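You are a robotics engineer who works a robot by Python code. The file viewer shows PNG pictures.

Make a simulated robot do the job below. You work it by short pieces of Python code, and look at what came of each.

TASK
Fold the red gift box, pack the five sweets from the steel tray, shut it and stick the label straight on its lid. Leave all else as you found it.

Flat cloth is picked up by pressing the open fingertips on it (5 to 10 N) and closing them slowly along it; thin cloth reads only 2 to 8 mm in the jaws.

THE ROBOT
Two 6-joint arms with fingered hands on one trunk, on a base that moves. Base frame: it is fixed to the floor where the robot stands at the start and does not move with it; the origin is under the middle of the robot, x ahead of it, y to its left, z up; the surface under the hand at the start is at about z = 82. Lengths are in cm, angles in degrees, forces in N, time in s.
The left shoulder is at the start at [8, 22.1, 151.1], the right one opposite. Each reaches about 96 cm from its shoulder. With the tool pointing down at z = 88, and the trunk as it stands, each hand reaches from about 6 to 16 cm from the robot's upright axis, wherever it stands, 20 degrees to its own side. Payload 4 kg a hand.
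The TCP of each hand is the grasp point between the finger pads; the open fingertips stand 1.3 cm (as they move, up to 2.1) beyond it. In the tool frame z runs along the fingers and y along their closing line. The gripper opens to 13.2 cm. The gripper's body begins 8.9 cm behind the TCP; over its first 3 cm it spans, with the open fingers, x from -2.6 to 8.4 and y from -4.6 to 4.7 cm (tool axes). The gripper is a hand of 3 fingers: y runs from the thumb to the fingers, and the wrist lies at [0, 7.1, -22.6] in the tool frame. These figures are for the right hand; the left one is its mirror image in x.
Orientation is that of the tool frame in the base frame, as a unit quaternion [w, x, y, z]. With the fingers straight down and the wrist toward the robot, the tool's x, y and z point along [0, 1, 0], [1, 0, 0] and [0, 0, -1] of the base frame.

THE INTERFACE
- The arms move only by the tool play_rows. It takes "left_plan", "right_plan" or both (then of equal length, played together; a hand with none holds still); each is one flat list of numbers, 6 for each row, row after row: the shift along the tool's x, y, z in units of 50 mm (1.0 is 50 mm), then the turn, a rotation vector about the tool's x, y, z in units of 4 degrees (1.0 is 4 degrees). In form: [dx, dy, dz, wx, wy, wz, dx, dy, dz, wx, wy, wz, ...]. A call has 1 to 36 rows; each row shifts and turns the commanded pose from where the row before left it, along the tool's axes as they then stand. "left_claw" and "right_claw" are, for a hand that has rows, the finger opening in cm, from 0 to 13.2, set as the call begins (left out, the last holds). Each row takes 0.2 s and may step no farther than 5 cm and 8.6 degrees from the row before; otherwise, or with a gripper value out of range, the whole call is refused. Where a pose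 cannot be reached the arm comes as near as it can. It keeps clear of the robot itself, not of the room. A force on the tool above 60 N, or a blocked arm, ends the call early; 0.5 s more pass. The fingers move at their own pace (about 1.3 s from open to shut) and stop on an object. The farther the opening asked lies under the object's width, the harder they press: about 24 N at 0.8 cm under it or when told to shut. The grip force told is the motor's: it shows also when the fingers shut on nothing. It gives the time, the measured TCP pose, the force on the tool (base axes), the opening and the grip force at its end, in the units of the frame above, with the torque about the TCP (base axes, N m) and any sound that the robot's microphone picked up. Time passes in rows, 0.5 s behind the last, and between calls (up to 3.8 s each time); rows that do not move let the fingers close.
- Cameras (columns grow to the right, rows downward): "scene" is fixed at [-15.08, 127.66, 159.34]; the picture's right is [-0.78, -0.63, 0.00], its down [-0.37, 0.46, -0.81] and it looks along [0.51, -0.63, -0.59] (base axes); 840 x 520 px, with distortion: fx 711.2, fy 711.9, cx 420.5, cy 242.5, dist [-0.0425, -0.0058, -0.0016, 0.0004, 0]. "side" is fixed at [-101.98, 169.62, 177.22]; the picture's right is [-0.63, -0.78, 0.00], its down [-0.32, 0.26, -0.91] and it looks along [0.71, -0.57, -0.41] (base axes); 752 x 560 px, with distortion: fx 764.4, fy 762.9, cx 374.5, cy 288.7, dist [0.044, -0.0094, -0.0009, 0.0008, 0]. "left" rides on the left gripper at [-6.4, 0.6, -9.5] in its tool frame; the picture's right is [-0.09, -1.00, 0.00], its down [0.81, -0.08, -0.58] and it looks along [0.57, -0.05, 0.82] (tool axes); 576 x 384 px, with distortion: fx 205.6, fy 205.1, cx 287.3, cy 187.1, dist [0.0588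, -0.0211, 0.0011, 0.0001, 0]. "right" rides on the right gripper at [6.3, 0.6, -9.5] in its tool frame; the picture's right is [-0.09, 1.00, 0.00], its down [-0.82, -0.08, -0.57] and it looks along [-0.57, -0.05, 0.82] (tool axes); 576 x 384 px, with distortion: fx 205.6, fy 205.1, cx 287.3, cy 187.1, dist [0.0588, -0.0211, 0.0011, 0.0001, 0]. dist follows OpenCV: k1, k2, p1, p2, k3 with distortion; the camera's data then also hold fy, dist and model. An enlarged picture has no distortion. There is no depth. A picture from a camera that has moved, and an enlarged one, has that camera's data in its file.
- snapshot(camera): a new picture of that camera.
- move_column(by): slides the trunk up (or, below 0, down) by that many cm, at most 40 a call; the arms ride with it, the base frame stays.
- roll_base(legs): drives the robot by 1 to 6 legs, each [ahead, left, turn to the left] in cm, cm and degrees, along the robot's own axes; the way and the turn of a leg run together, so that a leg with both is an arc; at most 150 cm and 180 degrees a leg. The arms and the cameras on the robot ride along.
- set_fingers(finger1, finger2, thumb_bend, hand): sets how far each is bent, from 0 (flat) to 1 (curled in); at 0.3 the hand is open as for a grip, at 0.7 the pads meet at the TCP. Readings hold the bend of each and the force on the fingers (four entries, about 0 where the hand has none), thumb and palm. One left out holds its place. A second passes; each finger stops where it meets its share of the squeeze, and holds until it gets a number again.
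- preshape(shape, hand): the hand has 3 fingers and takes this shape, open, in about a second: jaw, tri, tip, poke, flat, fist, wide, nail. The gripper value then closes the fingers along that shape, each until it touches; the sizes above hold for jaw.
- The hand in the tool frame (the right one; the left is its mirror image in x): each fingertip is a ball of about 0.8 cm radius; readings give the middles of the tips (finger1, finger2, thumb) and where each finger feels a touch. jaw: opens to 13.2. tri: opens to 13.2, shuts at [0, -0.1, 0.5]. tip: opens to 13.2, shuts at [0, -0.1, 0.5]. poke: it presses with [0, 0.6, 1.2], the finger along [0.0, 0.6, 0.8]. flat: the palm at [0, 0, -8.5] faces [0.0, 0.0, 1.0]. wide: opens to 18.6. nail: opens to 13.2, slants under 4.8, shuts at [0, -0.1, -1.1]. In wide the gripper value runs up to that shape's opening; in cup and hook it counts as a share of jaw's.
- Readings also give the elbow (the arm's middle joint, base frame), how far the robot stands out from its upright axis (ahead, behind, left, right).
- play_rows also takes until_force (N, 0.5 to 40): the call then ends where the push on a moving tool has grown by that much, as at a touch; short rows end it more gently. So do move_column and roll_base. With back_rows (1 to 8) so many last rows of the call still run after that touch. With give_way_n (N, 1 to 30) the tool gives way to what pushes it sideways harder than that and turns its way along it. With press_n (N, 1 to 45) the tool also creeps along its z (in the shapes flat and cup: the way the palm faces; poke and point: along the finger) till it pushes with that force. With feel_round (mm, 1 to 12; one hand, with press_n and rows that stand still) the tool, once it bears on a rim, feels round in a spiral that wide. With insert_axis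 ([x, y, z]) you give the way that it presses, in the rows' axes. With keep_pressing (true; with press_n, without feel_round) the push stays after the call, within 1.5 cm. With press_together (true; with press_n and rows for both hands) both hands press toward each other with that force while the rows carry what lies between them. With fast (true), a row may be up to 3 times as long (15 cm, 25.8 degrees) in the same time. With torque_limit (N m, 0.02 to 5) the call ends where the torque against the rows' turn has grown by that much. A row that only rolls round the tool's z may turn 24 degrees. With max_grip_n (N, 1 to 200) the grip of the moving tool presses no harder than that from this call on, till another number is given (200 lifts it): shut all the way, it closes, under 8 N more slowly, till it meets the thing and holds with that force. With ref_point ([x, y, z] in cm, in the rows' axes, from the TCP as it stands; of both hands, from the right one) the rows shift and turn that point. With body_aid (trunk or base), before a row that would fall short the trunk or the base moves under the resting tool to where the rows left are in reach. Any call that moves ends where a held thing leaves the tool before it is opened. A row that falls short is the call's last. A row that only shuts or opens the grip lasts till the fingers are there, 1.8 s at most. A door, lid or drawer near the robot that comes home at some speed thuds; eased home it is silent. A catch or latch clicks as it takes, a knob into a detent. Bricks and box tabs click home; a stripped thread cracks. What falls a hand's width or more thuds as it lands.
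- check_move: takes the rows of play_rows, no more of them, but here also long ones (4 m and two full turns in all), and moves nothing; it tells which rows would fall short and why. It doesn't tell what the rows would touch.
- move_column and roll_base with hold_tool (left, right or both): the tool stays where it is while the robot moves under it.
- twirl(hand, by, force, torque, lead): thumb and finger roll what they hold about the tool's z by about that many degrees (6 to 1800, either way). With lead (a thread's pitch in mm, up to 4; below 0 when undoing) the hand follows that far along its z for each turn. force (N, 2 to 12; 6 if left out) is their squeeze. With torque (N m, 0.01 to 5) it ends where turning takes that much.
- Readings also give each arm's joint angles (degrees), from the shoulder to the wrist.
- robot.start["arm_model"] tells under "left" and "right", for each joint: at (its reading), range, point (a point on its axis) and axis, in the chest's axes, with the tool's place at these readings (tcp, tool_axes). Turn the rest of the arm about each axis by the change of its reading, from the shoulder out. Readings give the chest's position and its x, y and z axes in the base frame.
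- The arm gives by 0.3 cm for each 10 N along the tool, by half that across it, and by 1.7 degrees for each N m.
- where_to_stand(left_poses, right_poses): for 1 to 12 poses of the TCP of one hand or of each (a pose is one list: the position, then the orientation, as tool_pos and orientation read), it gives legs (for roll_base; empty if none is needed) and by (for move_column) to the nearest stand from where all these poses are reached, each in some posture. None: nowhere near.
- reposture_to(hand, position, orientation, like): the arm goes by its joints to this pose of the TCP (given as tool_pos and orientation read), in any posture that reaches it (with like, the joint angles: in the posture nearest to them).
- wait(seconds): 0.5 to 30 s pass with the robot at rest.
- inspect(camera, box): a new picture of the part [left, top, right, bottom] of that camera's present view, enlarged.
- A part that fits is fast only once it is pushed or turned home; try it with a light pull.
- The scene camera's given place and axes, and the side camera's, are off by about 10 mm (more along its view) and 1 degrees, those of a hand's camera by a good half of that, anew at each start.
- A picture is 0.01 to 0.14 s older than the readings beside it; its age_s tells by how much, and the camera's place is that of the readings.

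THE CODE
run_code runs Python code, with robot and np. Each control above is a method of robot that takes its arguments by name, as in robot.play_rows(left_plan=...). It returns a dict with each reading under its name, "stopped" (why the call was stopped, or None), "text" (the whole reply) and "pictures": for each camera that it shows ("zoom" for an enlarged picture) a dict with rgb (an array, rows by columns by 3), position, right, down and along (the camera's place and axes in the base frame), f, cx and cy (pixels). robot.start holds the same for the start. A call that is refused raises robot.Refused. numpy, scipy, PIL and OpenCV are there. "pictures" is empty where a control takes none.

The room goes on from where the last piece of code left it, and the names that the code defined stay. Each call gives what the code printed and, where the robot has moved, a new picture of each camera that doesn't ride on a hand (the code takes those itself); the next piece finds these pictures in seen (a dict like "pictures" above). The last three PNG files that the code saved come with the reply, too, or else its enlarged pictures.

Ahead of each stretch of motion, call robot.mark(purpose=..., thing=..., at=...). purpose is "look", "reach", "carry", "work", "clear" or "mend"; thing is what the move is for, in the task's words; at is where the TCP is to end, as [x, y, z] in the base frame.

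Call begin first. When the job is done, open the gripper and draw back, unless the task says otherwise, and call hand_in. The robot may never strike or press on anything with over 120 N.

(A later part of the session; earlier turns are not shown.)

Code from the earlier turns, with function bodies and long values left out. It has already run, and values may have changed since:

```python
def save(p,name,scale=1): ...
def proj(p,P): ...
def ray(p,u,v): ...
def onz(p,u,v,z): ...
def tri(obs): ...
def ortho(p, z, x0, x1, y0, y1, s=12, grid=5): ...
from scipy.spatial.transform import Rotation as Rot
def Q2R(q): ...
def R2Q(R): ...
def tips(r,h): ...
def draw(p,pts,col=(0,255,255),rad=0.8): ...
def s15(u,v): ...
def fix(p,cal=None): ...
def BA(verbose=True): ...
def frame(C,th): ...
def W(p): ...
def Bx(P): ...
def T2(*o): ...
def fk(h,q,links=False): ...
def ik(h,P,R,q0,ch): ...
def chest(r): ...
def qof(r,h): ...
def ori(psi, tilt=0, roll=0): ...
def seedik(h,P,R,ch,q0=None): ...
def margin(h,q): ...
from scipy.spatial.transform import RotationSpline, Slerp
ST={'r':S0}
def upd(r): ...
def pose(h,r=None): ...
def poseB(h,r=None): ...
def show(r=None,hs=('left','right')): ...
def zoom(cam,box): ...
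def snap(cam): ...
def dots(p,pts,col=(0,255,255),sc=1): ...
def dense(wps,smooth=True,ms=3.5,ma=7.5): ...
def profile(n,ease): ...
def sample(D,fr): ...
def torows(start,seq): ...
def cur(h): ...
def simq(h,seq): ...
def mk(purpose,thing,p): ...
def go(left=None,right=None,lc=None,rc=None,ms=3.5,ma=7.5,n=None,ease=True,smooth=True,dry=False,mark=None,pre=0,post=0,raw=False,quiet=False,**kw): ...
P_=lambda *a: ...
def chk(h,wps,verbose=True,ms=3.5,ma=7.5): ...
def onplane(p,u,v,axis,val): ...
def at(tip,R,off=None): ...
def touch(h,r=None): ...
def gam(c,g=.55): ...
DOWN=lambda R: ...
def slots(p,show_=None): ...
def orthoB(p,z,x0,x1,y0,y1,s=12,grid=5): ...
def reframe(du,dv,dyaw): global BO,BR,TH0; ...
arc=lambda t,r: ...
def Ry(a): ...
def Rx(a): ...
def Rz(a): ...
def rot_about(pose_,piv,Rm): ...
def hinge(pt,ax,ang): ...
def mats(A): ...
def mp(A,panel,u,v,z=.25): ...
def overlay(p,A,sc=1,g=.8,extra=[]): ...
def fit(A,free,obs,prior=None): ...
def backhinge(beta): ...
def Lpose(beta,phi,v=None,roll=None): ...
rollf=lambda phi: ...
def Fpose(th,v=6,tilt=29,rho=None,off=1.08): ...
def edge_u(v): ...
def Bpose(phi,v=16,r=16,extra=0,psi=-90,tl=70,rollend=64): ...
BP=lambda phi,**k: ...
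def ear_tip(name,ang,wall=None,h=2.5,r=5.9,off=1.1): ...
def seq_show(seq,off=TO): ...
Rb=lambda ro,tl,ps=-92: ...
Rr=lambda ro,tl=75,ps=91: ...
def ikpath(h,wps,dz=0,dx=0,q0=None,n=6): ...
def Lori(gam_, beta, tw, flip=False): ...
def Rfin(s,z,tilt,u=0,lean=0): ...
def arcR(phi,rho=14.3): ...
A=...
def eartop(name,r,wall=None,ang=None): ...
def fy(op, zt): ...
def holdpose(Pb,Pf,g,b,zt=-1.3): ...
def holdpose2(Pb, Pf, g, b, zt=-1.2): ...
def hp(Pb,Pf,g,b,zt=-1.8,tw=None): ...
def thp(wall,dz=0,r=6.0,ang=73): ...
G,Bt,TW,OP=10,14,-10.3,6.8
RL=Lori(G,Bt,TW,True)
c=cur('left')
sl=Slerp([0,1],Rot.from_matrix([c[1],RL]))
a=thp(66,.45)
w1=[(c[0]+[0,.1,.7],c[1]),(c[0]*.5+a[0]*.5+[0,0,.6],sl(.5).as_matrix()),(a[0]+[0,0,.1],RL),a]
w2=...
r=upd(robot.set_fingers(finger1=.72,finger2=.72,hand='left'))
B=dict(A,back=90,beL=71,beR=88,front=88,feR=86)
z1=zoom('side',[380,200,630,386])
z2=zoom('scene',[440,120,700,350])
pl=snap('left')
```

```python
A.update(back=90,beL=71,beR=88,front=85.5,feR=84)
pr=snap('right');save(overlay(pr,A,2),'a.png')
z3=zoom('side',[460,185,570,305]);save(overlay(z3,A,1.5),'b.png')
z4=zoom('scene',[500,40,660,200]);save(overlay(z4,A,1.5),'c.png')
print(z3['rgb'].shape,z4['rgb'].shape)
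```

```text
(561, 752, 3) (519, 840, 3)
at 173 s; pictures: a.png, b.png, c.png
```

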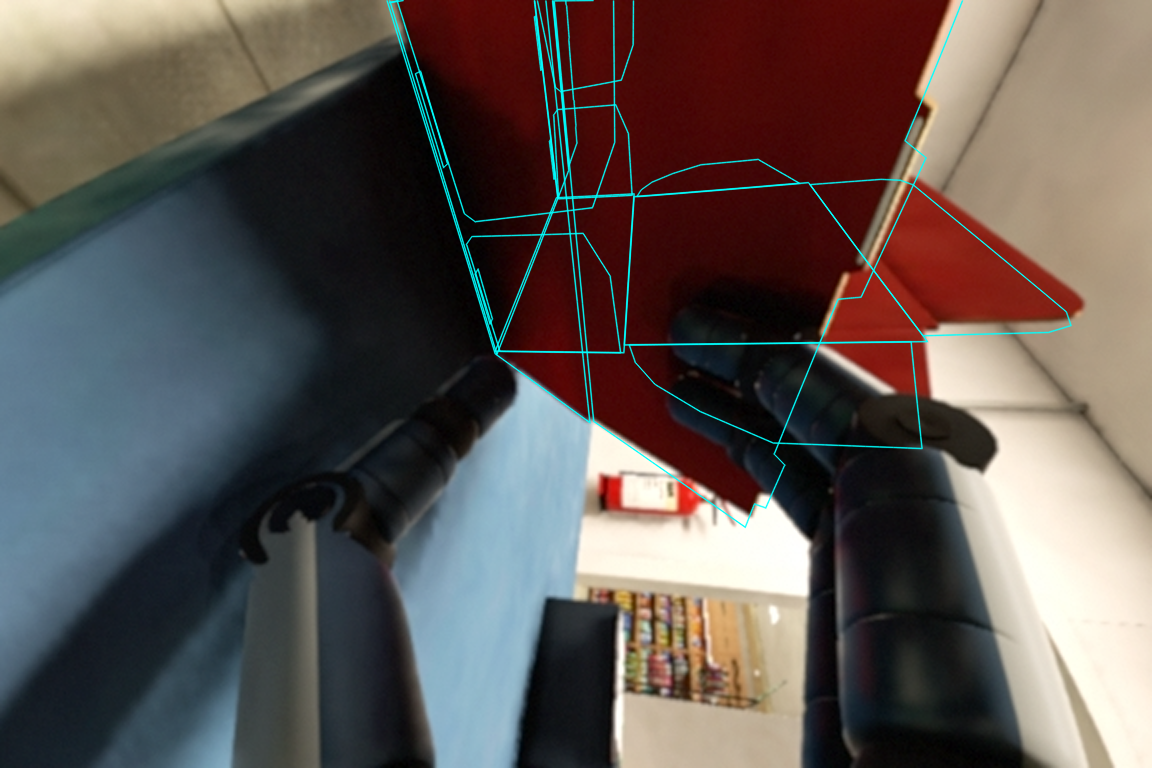

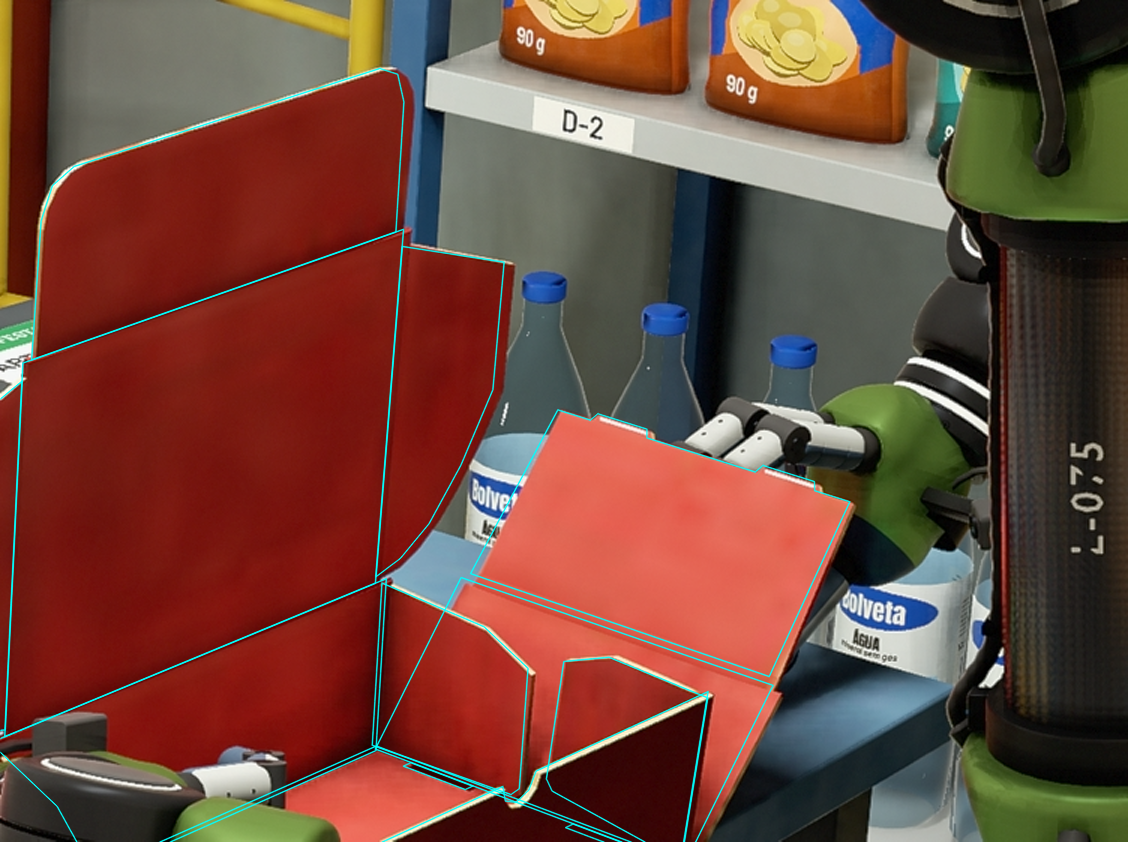

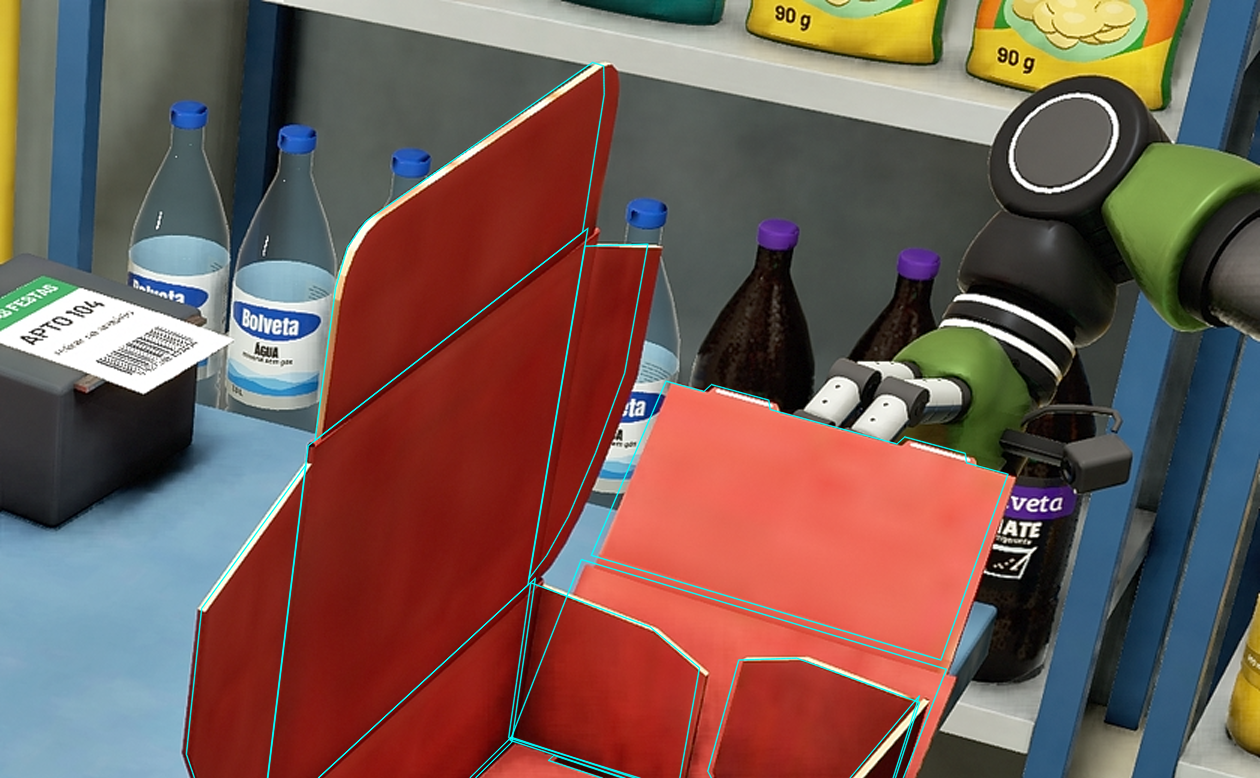

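```python
z5=zoom('scene',[555,75,665,185]);save(z5,'a.png',1.5)
z6=zoom('side',[490,205,565,295]);save(z6,'b.png',1.5)
z7=zoom('right',[330,60,560,290]);save(gam(z7,.6),'c.png',2)
```

```text
at 173 s; pictures: a.png, b.png, c.png
```

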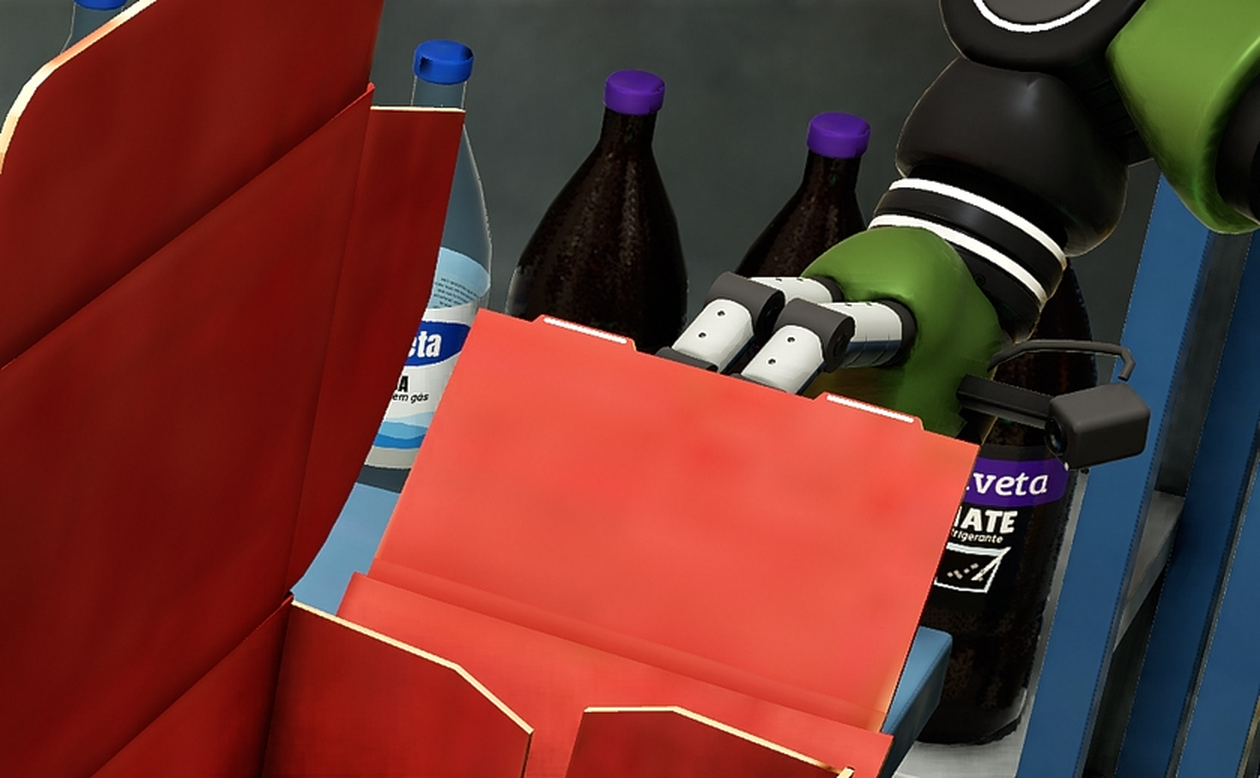

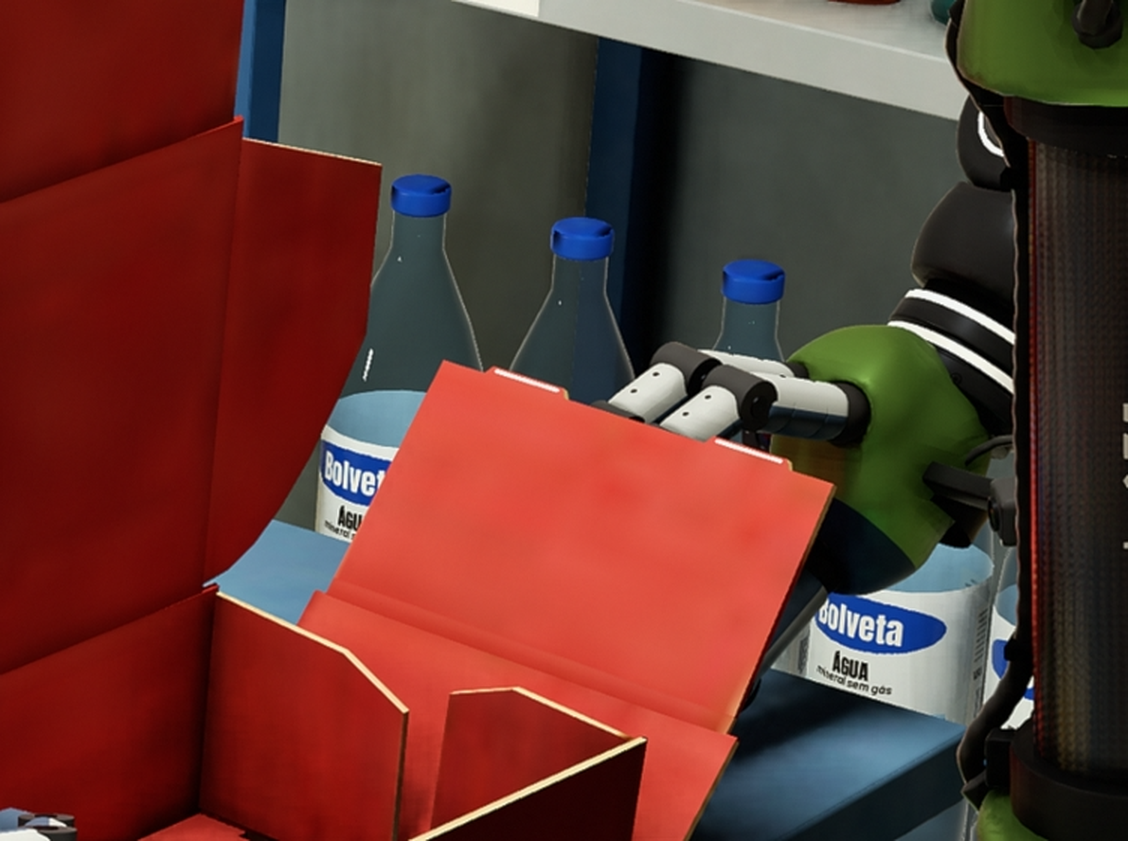

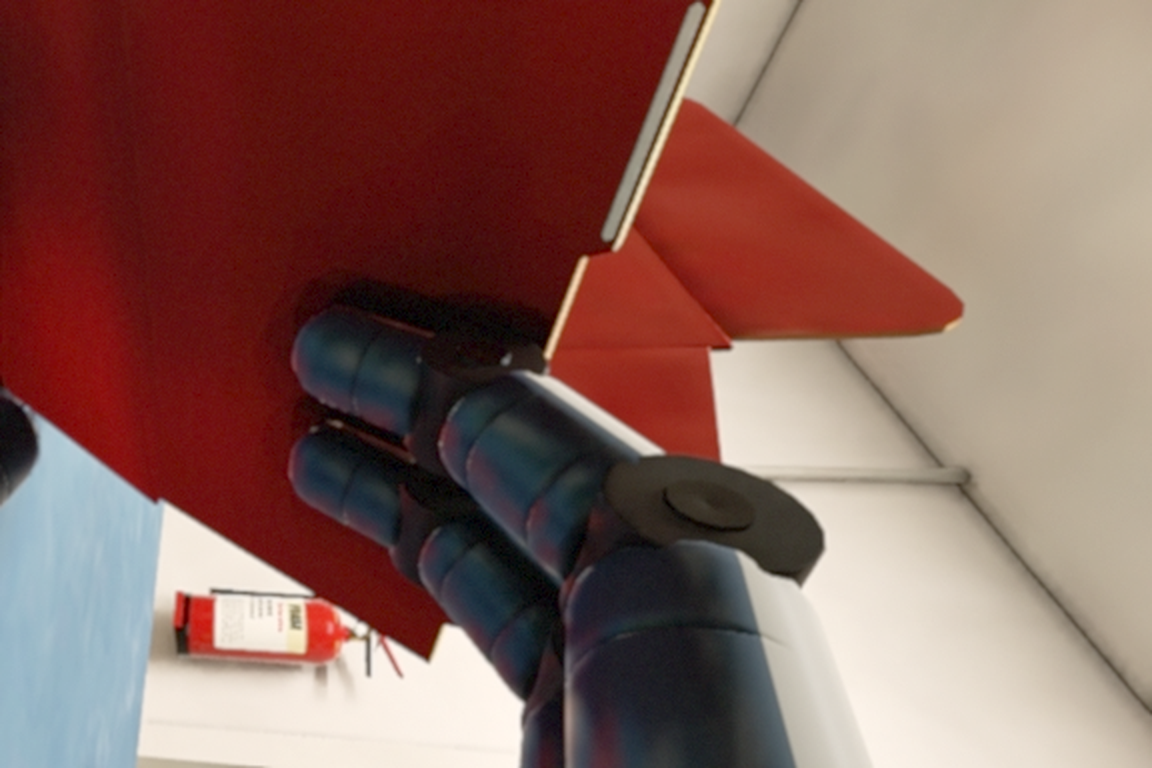

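```python
obs=[(z5,1.5,465,111,'dustR',29,-18.7),(z5,1.5,374,85,'lid',32.15,-11.6),(z5,1.5,479,308,'inR',7.55,-29.33),(z5,1.5,979,445,'inR',-7.55,-29.33),(z5,1.5,355,572,'outR',8.15,-20.9),(z5,1.5,892,736,'outR',-8.15,-20.9),(z5,1.5,292,595,'back',16.2,-12.33),
(z5,1.5,457,666,'beR',15.55,-17.7),(z5,1.5,531,731,'beR',14.35,-20.05),(z5,1.5,675,709,'feR',-15.55,-17.7),(z5,1.5,586,711,'feR',-14.35,-20.05),
(z6,1.5,381,165,'dustR',29,-18.7),(z6,1.5,243,117,'lid',32.15,-11.6),(z6,1.5,443,360,'inR',7.55,-29.33),(z6,1.5,833,485,'inR',-7.55,-29.33),(z6,1.5,316,591,'outR',8.15,-20.9),(z6,1.5,736,738,'outR',-8.15,-20.9),(z6,1.5,217,586,'back',16.2,-12.33),(z6,1.5,645,740,'front',-16.2,-12.33),
(z6,1.5,346,652,'beR',15.55,-17.7),(z6,1.5,406,711,'beR',14.35,-20.05),(z6,1.5,515,689,'feR',-15.55,-17.7),(z6,1.5,452,693,'feR',-14.35,-20.05),
(z7,2,730,347,'lid',32.15,-11.6),(z7,2,429,659,'inR',7.55,-29.33),(z7,2,159,501,'outR',8.15,-20.9),
(z4,1.5,203,609,'dustL',29,18.7),(z4,1.5,312,447,'lid',32.15,11.6),(z1,1.4,42,576,'inL',7.55,29.33),(z1,1.4,215,658,'inL',-7.55,29.33),(z2,1.4,212,558,'inL',7.55,29.33),(z2,1.4,462,667,'inL',-7.55,29.33)]
B=fit(A,['u','v','yaw','back','lid','dustR','outR','inR','front','feR','beR'],obs)
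Bz=dict(B,u=0,v=0,yaw=0)
for h,s in[(17.5,14.5),(20.2,16.9),(23.2,18.7),(25,18)]: print(h,s,mp(Bz,'dustR',h,-s,.25).round(2))
```

```text
{'u': -0.12, 'v': 0.15, 'yaw': -0.69, 'back': 90.69, 'lid': 1.48, 'dustR': 0.36, 'outR': 49.89, 'inR': 4.37, 'front': 84.63, 'feR': 83.92, 'beR': 87.86} res mm [0.4 0.9 0.5 0.4 1.3 1.4 0.6 0.9 0.7 1.  0.9 0.7 1.8 0.1 0.8 1.4 1.6 0.5
 0.6 0.8 0.3 0.8 1.2 3.8 0.7 1.7 0.4 0.7 1.5 0.7 0.4 0.9]
17.5 14.5 [  7.86 -14.5    9.47]
20.2 16.9 [  7.74 -16.9   12.17]
23.2 18.7 [  7.62 -18.7   15.16]
25 18 [  7.55 -18.    16.96]
at 173 s; pictures: none, as the robot has not moved
```

```python
A=B;reframe(A['u'],A['v'],A['yaw']);A.update(u=0,v=0,yaw=0)
mk('work','front and back walls of the gift box',poseB('left')[0])
r=upd(robot.set_fingers(finger1=.78,finger2=.78,thumb_bend=.55,hand='left'));show(r,['left']);print(touch('left'),r['left_bend'])
z5=zoom('scene',[555,75,665,185]);z1=zoom('side',[380,200,630,386]);pl=snap('left')
save(overlay(z5,A,1.5),'a.png');save(overlay(z1,A,1.4),'b.png');save(gam(pl,.7),'c.png',2)
```

```text
t 173.7 stopped None | chest z 136.93 | []
  left [-2.46 10.16  8.42] z [ 0.18 -0.95 -0.25] y [-0.96 -0.23  0.17] F [-0.1 -0.2  3.5] open 1.26 ff [3.7, 0.0, 0.1, 0.0, 0.4, 0.1] q [29, -14, 106, 69, -62, -169]
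     tips [[-2.39, 10.77, 7.29], [-1.76, 10.51, 9.61], [0.33, 10.42, 7.82]]
[([-6.58, 13.25, 8.12], [-4.19, 2.47, 0.83]), None, None] [0.77, 0.78, 0.58]
at 174 s; pictures: scene, side, a.png, b.png, c.png
```

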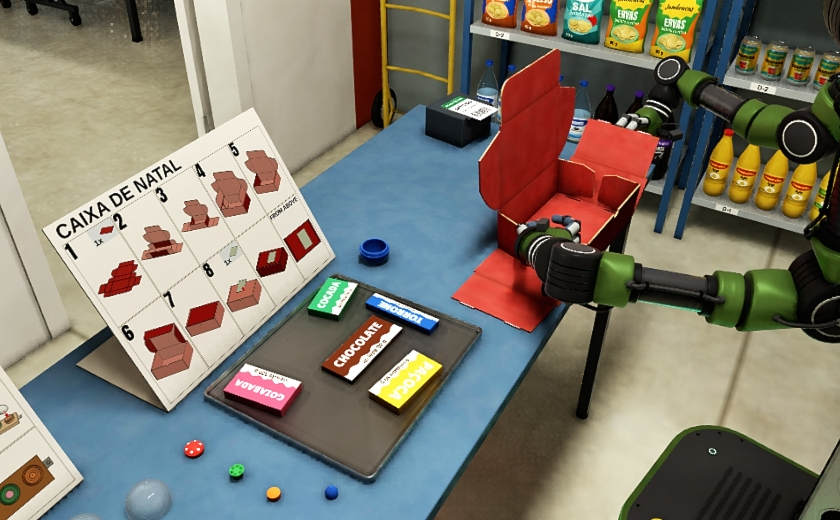

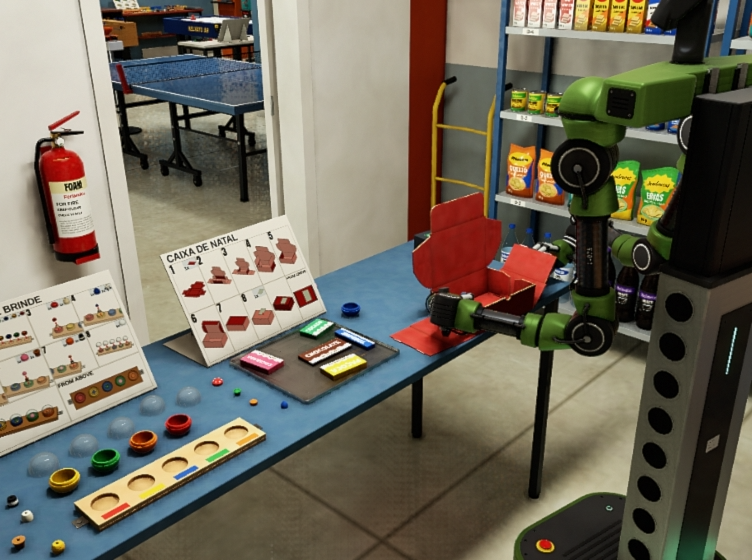

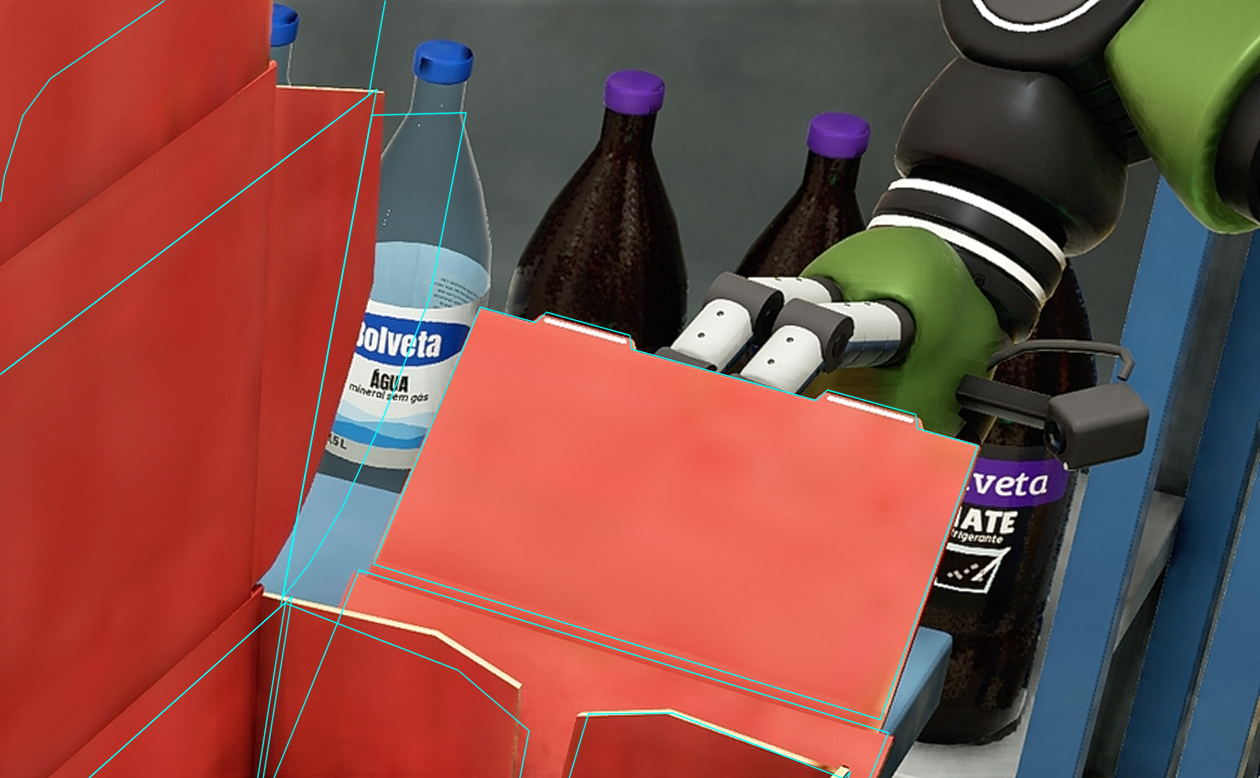

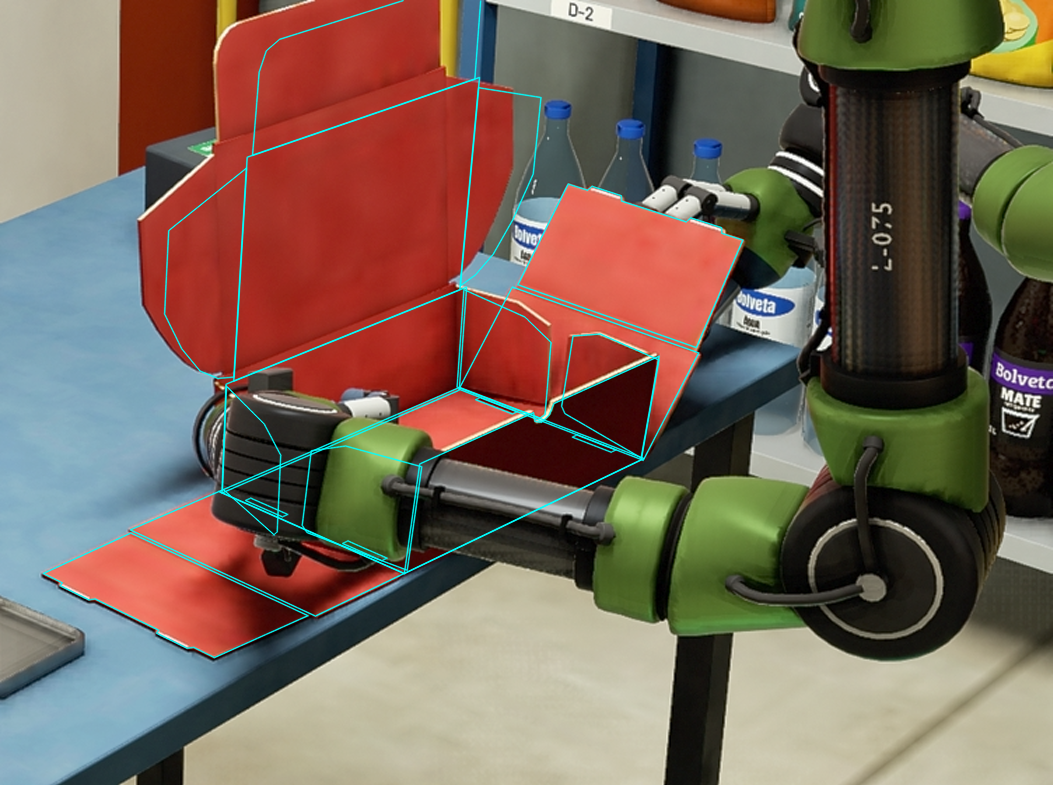

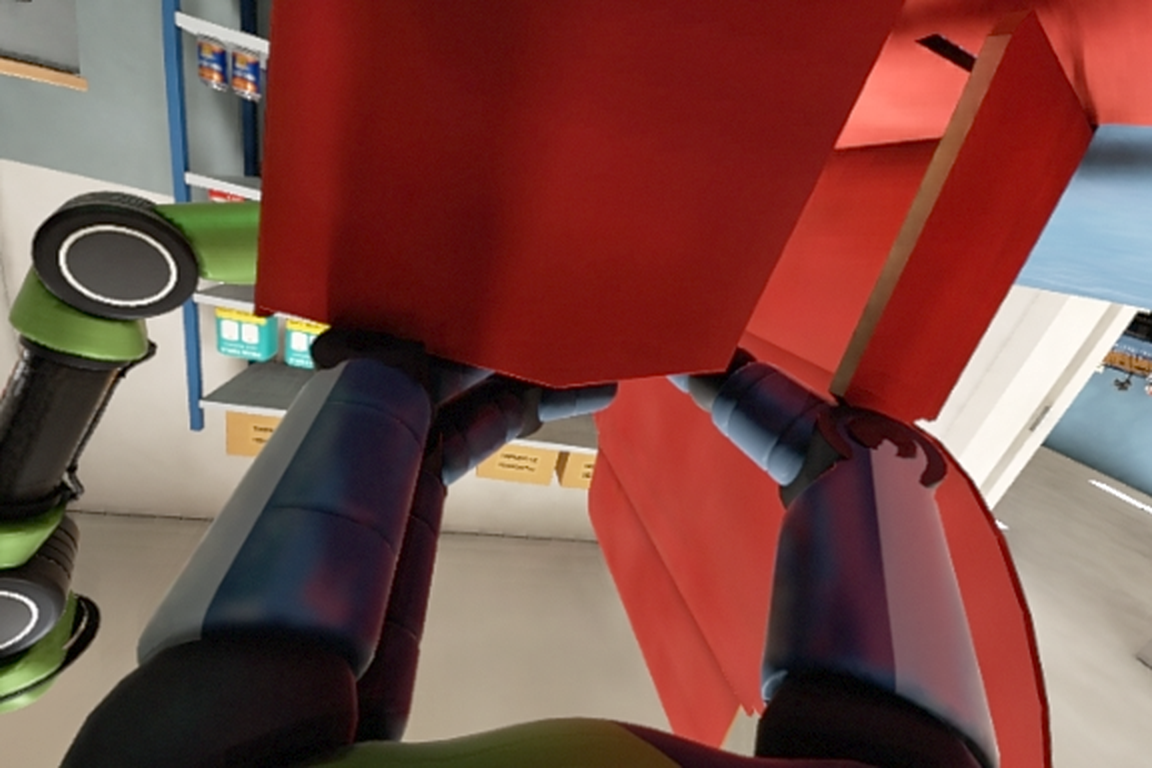

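```python
A.update(back=84.3,front=86)
FC=[(3.02,.44,.85),(4.2,-1.5,.95),(5.3,-4.6,1.15)];TCs=[(-3.04,.37,.85),(-3.95,-1.6,.95),(-5.27,-4.52,1.15)]
def sz(P,c,x=0): q=P[0]+P[1]@[x,c[0],c[1]];return np.array([-q[1],q[2]])
def segd(c,a,b): t=np.clip((c-a)@(b-a)/((b-a)@(b-a)),0,1);return np.linalg.norm(c-a-t*(b-a))
def rimstate(P):
    Hh=np.array([12.2,8.55]);best=None
    for th in np.arange(0,181,1.):
        e=Hh+8.2*np.array([-np.sin(np.radians(th)),np.cos(np.radians(th))]);n=np.array([np.cos(np.radians(th)),np.sin(np.radians(th))])
        cs=[(sz(P,c,x),c[2]) for c in FC for x in(-1.2,1.2)]
        if all(segd(c,Hh,e)>rr+.125 for c,rr in cs) and all((c-Hh)@n>0 for c,rr in cs[:2]):best=th;break
    tip=sz(P,FC[0]);t=sz(P,TCs[0])
    return best,round(float(np.linalg.norm(tip-Hh)),1),t.round(2).tolist(),round(min(min(segd(sz(P,c),np.array([12.5,0]),np.array([12.5,8.5])),segd(sz(P,c),Hh,e))-c[2]-.125 for c in TCs),2)
keys=[(13.3,14.3,78,10),(12,14.25,70,10),(10.7,13.8,62,11),(9.7,13.1,54,12),(9.0,12.3,46,13),(8.5,11.4,38,14),(8.2,10.4,30,15),(8.05,9.4,23,15),(7.9,8.2,17,15),(7.8,7,12,15),(7.75,5.8,7,15),(7.7,4.8,3,15),(7.7,3.9,0,15)]
KP=[Rfin(s,z,t,.3,l) for s,z,t,l in keys]
q=simq('right',KP)
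for k,P,qq in zip(keys,KP,q): print(k,rimstate(P),qq.round().astype(int).tolist(),'cam',(P[0]+P[1]@[8.4,0,-8.9]).round(1))
```

```text
(13.3, 14.3, 78, 10) (np.float64(1.0), 5.9, [14.66, 8.41], np.float64(1.19)) [6, 8, 96, 39, -102, -85, 0] cam [ -9.6 -21.5  13. ]
(12, 14.25, 70, 10) (np.float64(14.0), 5.7, [14.17, 8.61], np.float64(0.7)) [3, 8, 100, 31, -104, -83, 0] cam [ -9.6 -20.3  14.1]
(10.7, 13.8, 62, 11) (np.float64(29.0), 5.5, [13.63, 8.52], np.float64(0.16)) [-1, 8, 105, 23, -105, -80, 0] cam [ -9.7 -18.8  14.7]
(9.7, 13.1, 54, 12) (np.float64(42.0), 5.2, [13.34, 8.28], np.float64(-0.14)) [-6, 8, 108, 14, -106, -78, 0] cam [ -9.9 -17.5  15. ]
(9.0, 12.3, 46, 13) (np.float64(55.0), 5.0, [13.27, 8.03], np.float64(-0.2)) [-10, 8, 110, 5, -107, -76, 0] cam [-10.  -16.3  15.2]
(8.5, 11.4, 38, 14) (np.float64(68.0), 4.7, [13.33, 7.77], np.float64(-0.15)) [-15, 8, 110, -5, -108, -75, 0] cam [-10.1 -15.2  15.1]
(8.2, 10.4, 30, 15) (np.float64(82.0), 4.4, [13.48, 7.47], np.float64(0.01)) [-19, 9, 110, -14, -109, -75, 0] cam [-10.2 -14.2  14.9]
(8.05, 9.4, 23, 15) (np.float64(95.0), 4.2, [13.65, 7.14], np.float64(0.18)) [-23, 9, 109, -22, -110, -75, 0] cam [-10.2 -13.5  14.6]
(7.9, 8.2, 17, 15) (np.float64(111.0), 4.3, [13.71, 6.54], np.float64(0.23)) [-26, 10, 107, -28, -111, -75, 0] cam [-10.2 -12.8  13.9]
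(7.8, 7, 12, 15) (np.float64(124.0), 4.7, [13.73, 5.85], np.float64(0.26)) [-29, 10, 104, -33, -111, -74, 0] cam [-10.2 -12.2  13.1]
(7.75, 5.8, 7, 15) (np.float64(135.0), 5.2, [13.76, 5.17], np.float64(0.28)) [-31, 11, 101, -38, -110, -74, 0] cam [-10.2 -11.6  12.3]
(7.7, 4.8, 3, 15) (np.float64(141.0), 5.8, [13.74, 4.59], np.float64(0.26)) [-33, 12, 98, -42, -110, -73, 0] cam [-10.2 -11.1  11.5]
(7.7, 3.9, 0, 15) (np.float64(146.0), 6.5, [13.74, 4.01], np.float64(0.26)) [-35, 12, 96, -45, -110, -72, 0] cam [-10.2 -10.7  10.8]
at 174 s; pictures: none, as the robot has not moved
```

```python
def Rkey(s,z,lean,st=13.72,tilt=None,u=.3):
    if tilt is None: tilt=np.degrees(np.arccos(np.clip((st-s)/6.06,-1,1)))
    return Rfin(s,z,tilt,u,lean)
wA=[Rfin(*arcR(ph),81,.3,l) for ph,l in[(52,8),(60,8),(68,9),(75,9),(80,9),(83.5,10)]]
wB=[Rfin(13.3,14.3,77,.3,10),Rfin(12,14.25,70,.3,10),Rfin(10.8,13.8,62,.3,11),Rkey(10.1,13.3,12,tilt=54),Rkey(9.45,12.7,13,tilt=46.5),Rkey(8.95,11.9,13.5,tilt=39),Rkey(8.55,11,14,tilt=32),Rkey(8.25,10.1,15,tilt=26),Rkey(8.05,9.4,15,tilt=22)]
wR=wA+wB
for P in wB: print(rimstate(P),end=' ')
c=cur('left');piv=P_(-6.6,13.25,8.1)
ax=c[1][:,2]
def Lt(f): 
    Rm=Rot.from_rotvec(ax*np.radians(sg*2.4*f)).as_matrix();p,R=rot_about(c,piv,Rm);return (p-[0,0,.28*f],R)
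sg=1
if (Lt(1)[0]+Lt(1)[1]@[0,-5,-4])[2]>(c[0]+c[1]@[0,-5,-4])[2]-.28: sg=-1
print('\nthumb moves',((Lt(1)[0]+Lt(1)[1]@[0,-5,-4])-(c[0]+c[1]@[0,-5,-4])).round(2))
wLt=[Lt(f) for f in[0,0,0,0,.4,.8]+[1]*9]
r=go(right=wR,left=wLt,raw=True,mark=('work','right side wall of the gift box','right'))
print(touch('left'),touch('right'))
B=dict(A,back=88,outR=90,inR=95,feR=90,beR=90)
z1=zoom('side',[380,200,630,386]);z2=zoom('scene',[490,110,700,290]); pr=snap('right')
save(overlay(z1,B,1.4),'a.png'); save(overlay(z2,B,1.4),'b.png'); save(overlay(pr,B,2),'c.png')
```

```text
(np.float64(1.0), 5.9, [14.76, 8.44], np.float64(1.29)) (np.float64(14.0), 5.7, [14.17, 8.61], np.float64(0.7)) (np.float64(28.0), 5.5, [13.73, 8.52], np.float64(0.26)) (np.float64(38.0), 5.2, [13.74, 8.48], np.float64(0.26)) (np.float64(48.0), 5.0, [13.69, 8.39], np.float64(0.21)) (np.float64(60.0), 4.7, [13.71, 8.18], np.float64(0.24)) (np.float64(73.0), 4.4, [13.73, 7.89], np.float64(0.25)) (np.float64(86.0), 4.3, [13.73, 7.55], np.float64(0.25)) (np.float64(95.0), 4.2, [13.69, 7.24], np.float64(0.21)) 
thumb moves [-0.02  0.08 -0.62]
t 177.4 stopped None | chest z 136.93 | []
  left [-2.45 10.41  8.21] z [ 0.19 -0.95 -0.25] y [-0.95 -0.24  0.2 ] F [-3.3  2.1  9.5] open 1.17 ff [4.3, 0.1, 0.1, 0.1, 6.9, 0.0] q [29, -14, 107, 67, -62, -167]
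     tips [[-2.45, 10.98, 6.98], [-1.71, 10.77, 9.38], [0.17, 10.78, 7.57]]
  right [-1.000e-02 -1.103e+01  8.710e+00] z [ 0.26  0.36 -0.89] y [-0.    0.93  0.38] F [ 0.3 -0.2  2.8] open 4.37 ff [2.2, 0.0, 0.1, 0.0, 0.1, 0.0] q [-24, 9, 110, -23, -110, -75]
     tips [[-1.06, -8.09, 8.97], [1.23, -8.17, 9.73], [0.15, -13.72, 7.25]]
[([-6.75, 13.34, 8.04], [-4.3, 2.37, 1.06]), None, ([1.92, 14.96, 7.34], [1.75, 4.18, -0.23])] [([-1.17, -7.76, 8.07], [-0.11, 0.32, -0.9]), None, None]
at 177 s; pictures: scene, side, a.png, b.png, c.png
```

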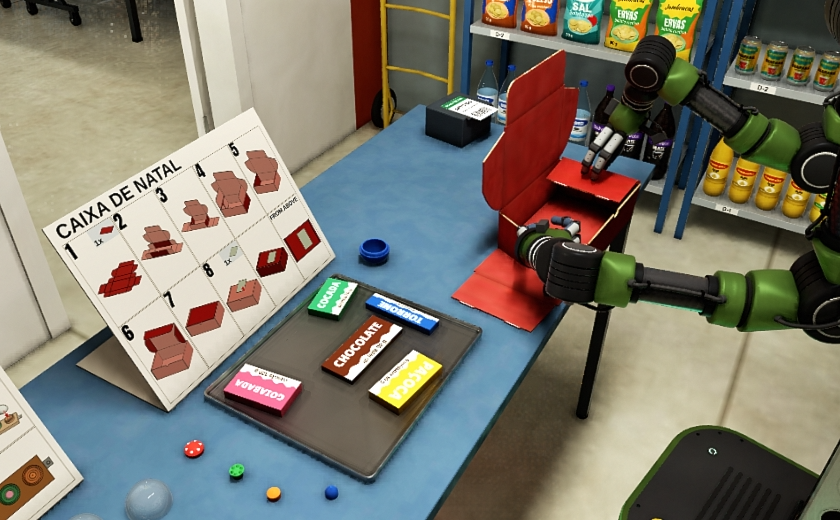

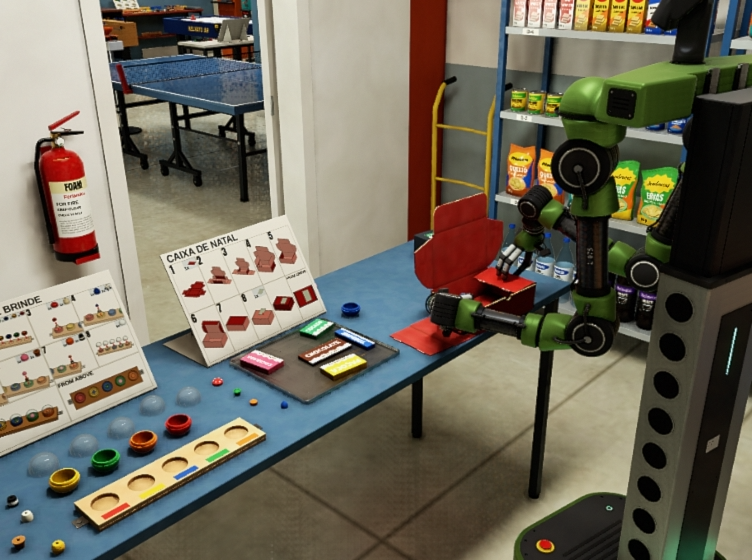

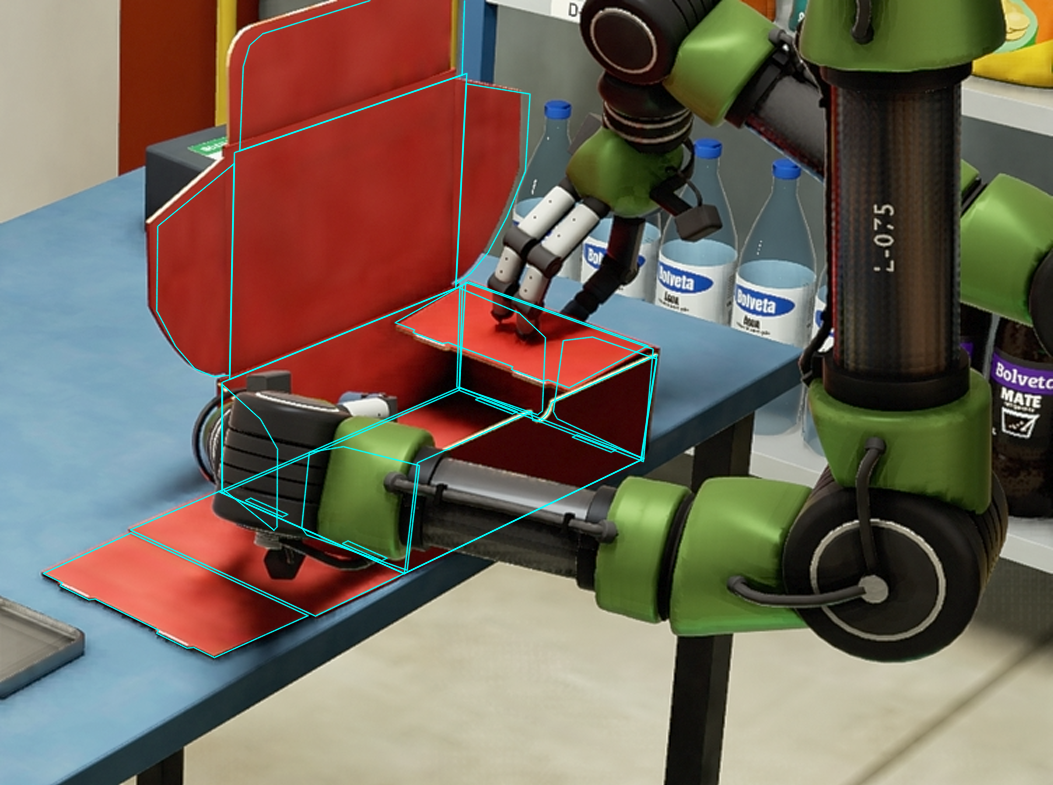

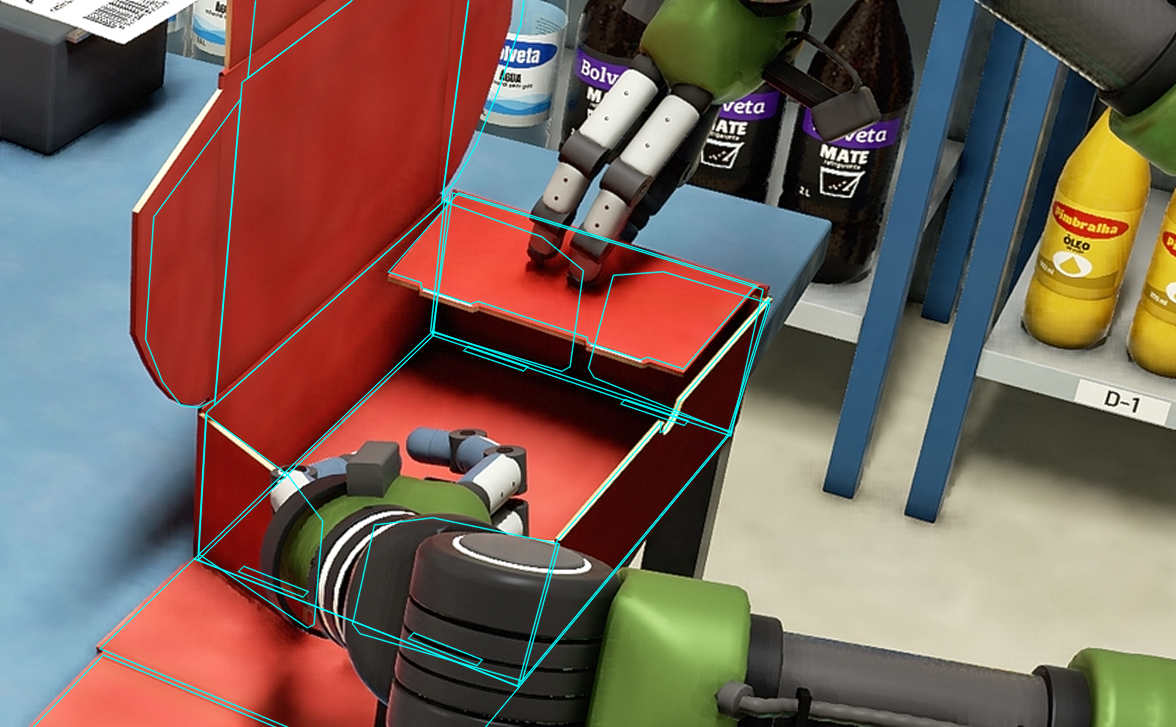

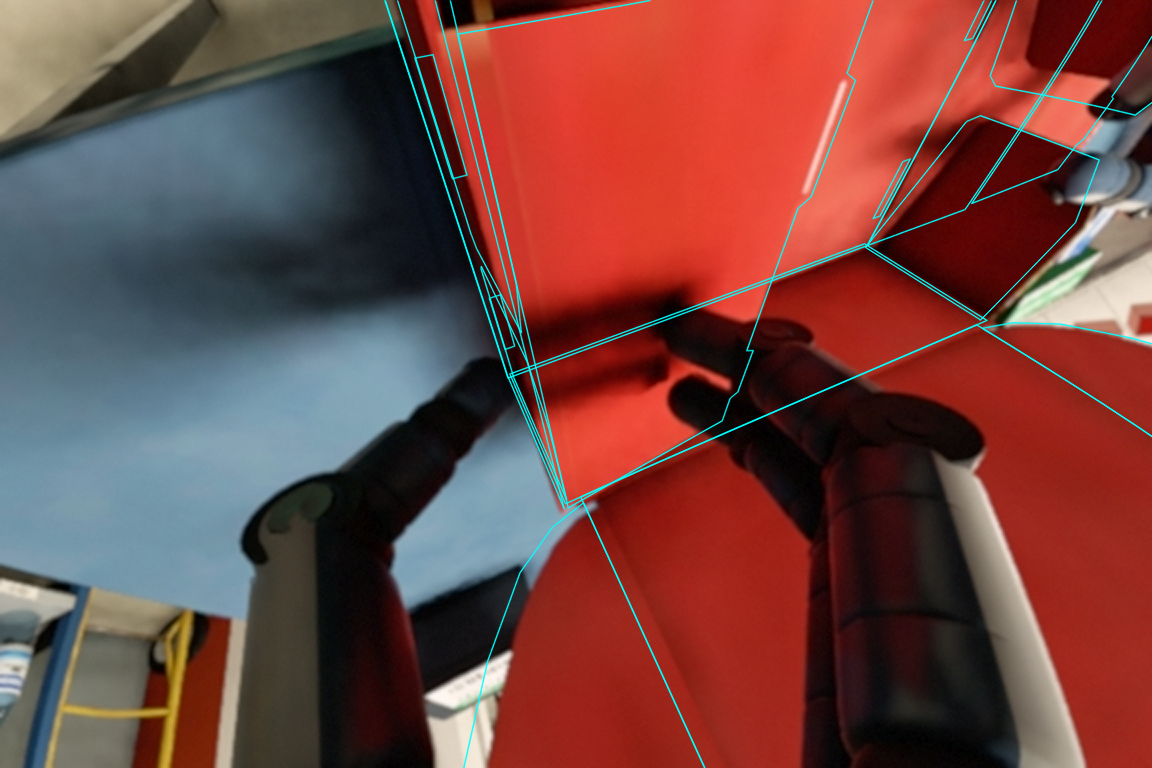

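```python
wC=[Rkey(7.9,8.3,15,tilt=17),Rkey(7.75,7.1,15,tilt=12),Rkey(7.65,5.9,15,tilt=7),Rkey(7.6,4.8,15,tilt=3),Rkey(7.58,3.9,15,tilt=1),Rkey(7.56,3.35,15,tilt=0)]
r=go(right=wC,raw=True,mark=('work','right inner wall of the gift box'))
print(touch('right'),r['right_bend'],r['left_fingertips'],r['left_bend']);show(r,['left'])
B=dict(A,back=86,outR=90,inR=148,feR=90,beR=90)
z2=zoom('scene',[520,130,680,250]); pr=snap('right')
save(z2,'b.png',1.4); save(gam(pr,.7),'c.png',2)
```

```text
t 179.4 stopped None | chest z 136.93 | []
  right [ 1.000e-02 -1.034e+01  4.000e+00] z [ 0.26 -0.   -0.97] y [-0.  1. -0.] F [-0.4  1.5  0.3] open 4.46 ff [1.8, 0.0, 0.0, 0.0, 0.0, 0.1] q [-35, 12, 96, -45, -110, -72]
     tips [[-1.06, -7.28, 3.1], [1.25, -7.31, 3.86], [0.16, -13.38, 3.66]]
[([-1.17, -7.32, 2.13], [-0.1, -0.03, -0.97]), None, None] [0.56, 0.57, 0.56] [[-1.28, -0.39, -0.23], [1.22, -0.55, -0.5], [-0.02, -2.7, 0.31]] [0.77, 0.78, 0.58]
t 179.4 stopped None | chest z 136.93 | []
  left [-2.45 10.43  8.21] z [ 0.19 -0.95 -0.25] y [-0.95 -0.24  0.2 ] F [-2.6  1.2 10.6] open 1.18 ff [4.6, 0.0, 0.0, 0.0, 6.7, 0.0] q [29, -14, 107, 67, -62, -167]
     tips [[-2.44, 11.0, 6.98], [-1.71, 10.79, 9.38], [0.17, 10.8, 7.57]]
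at 179 s; pictures: scene, side, b.png, c.png
```

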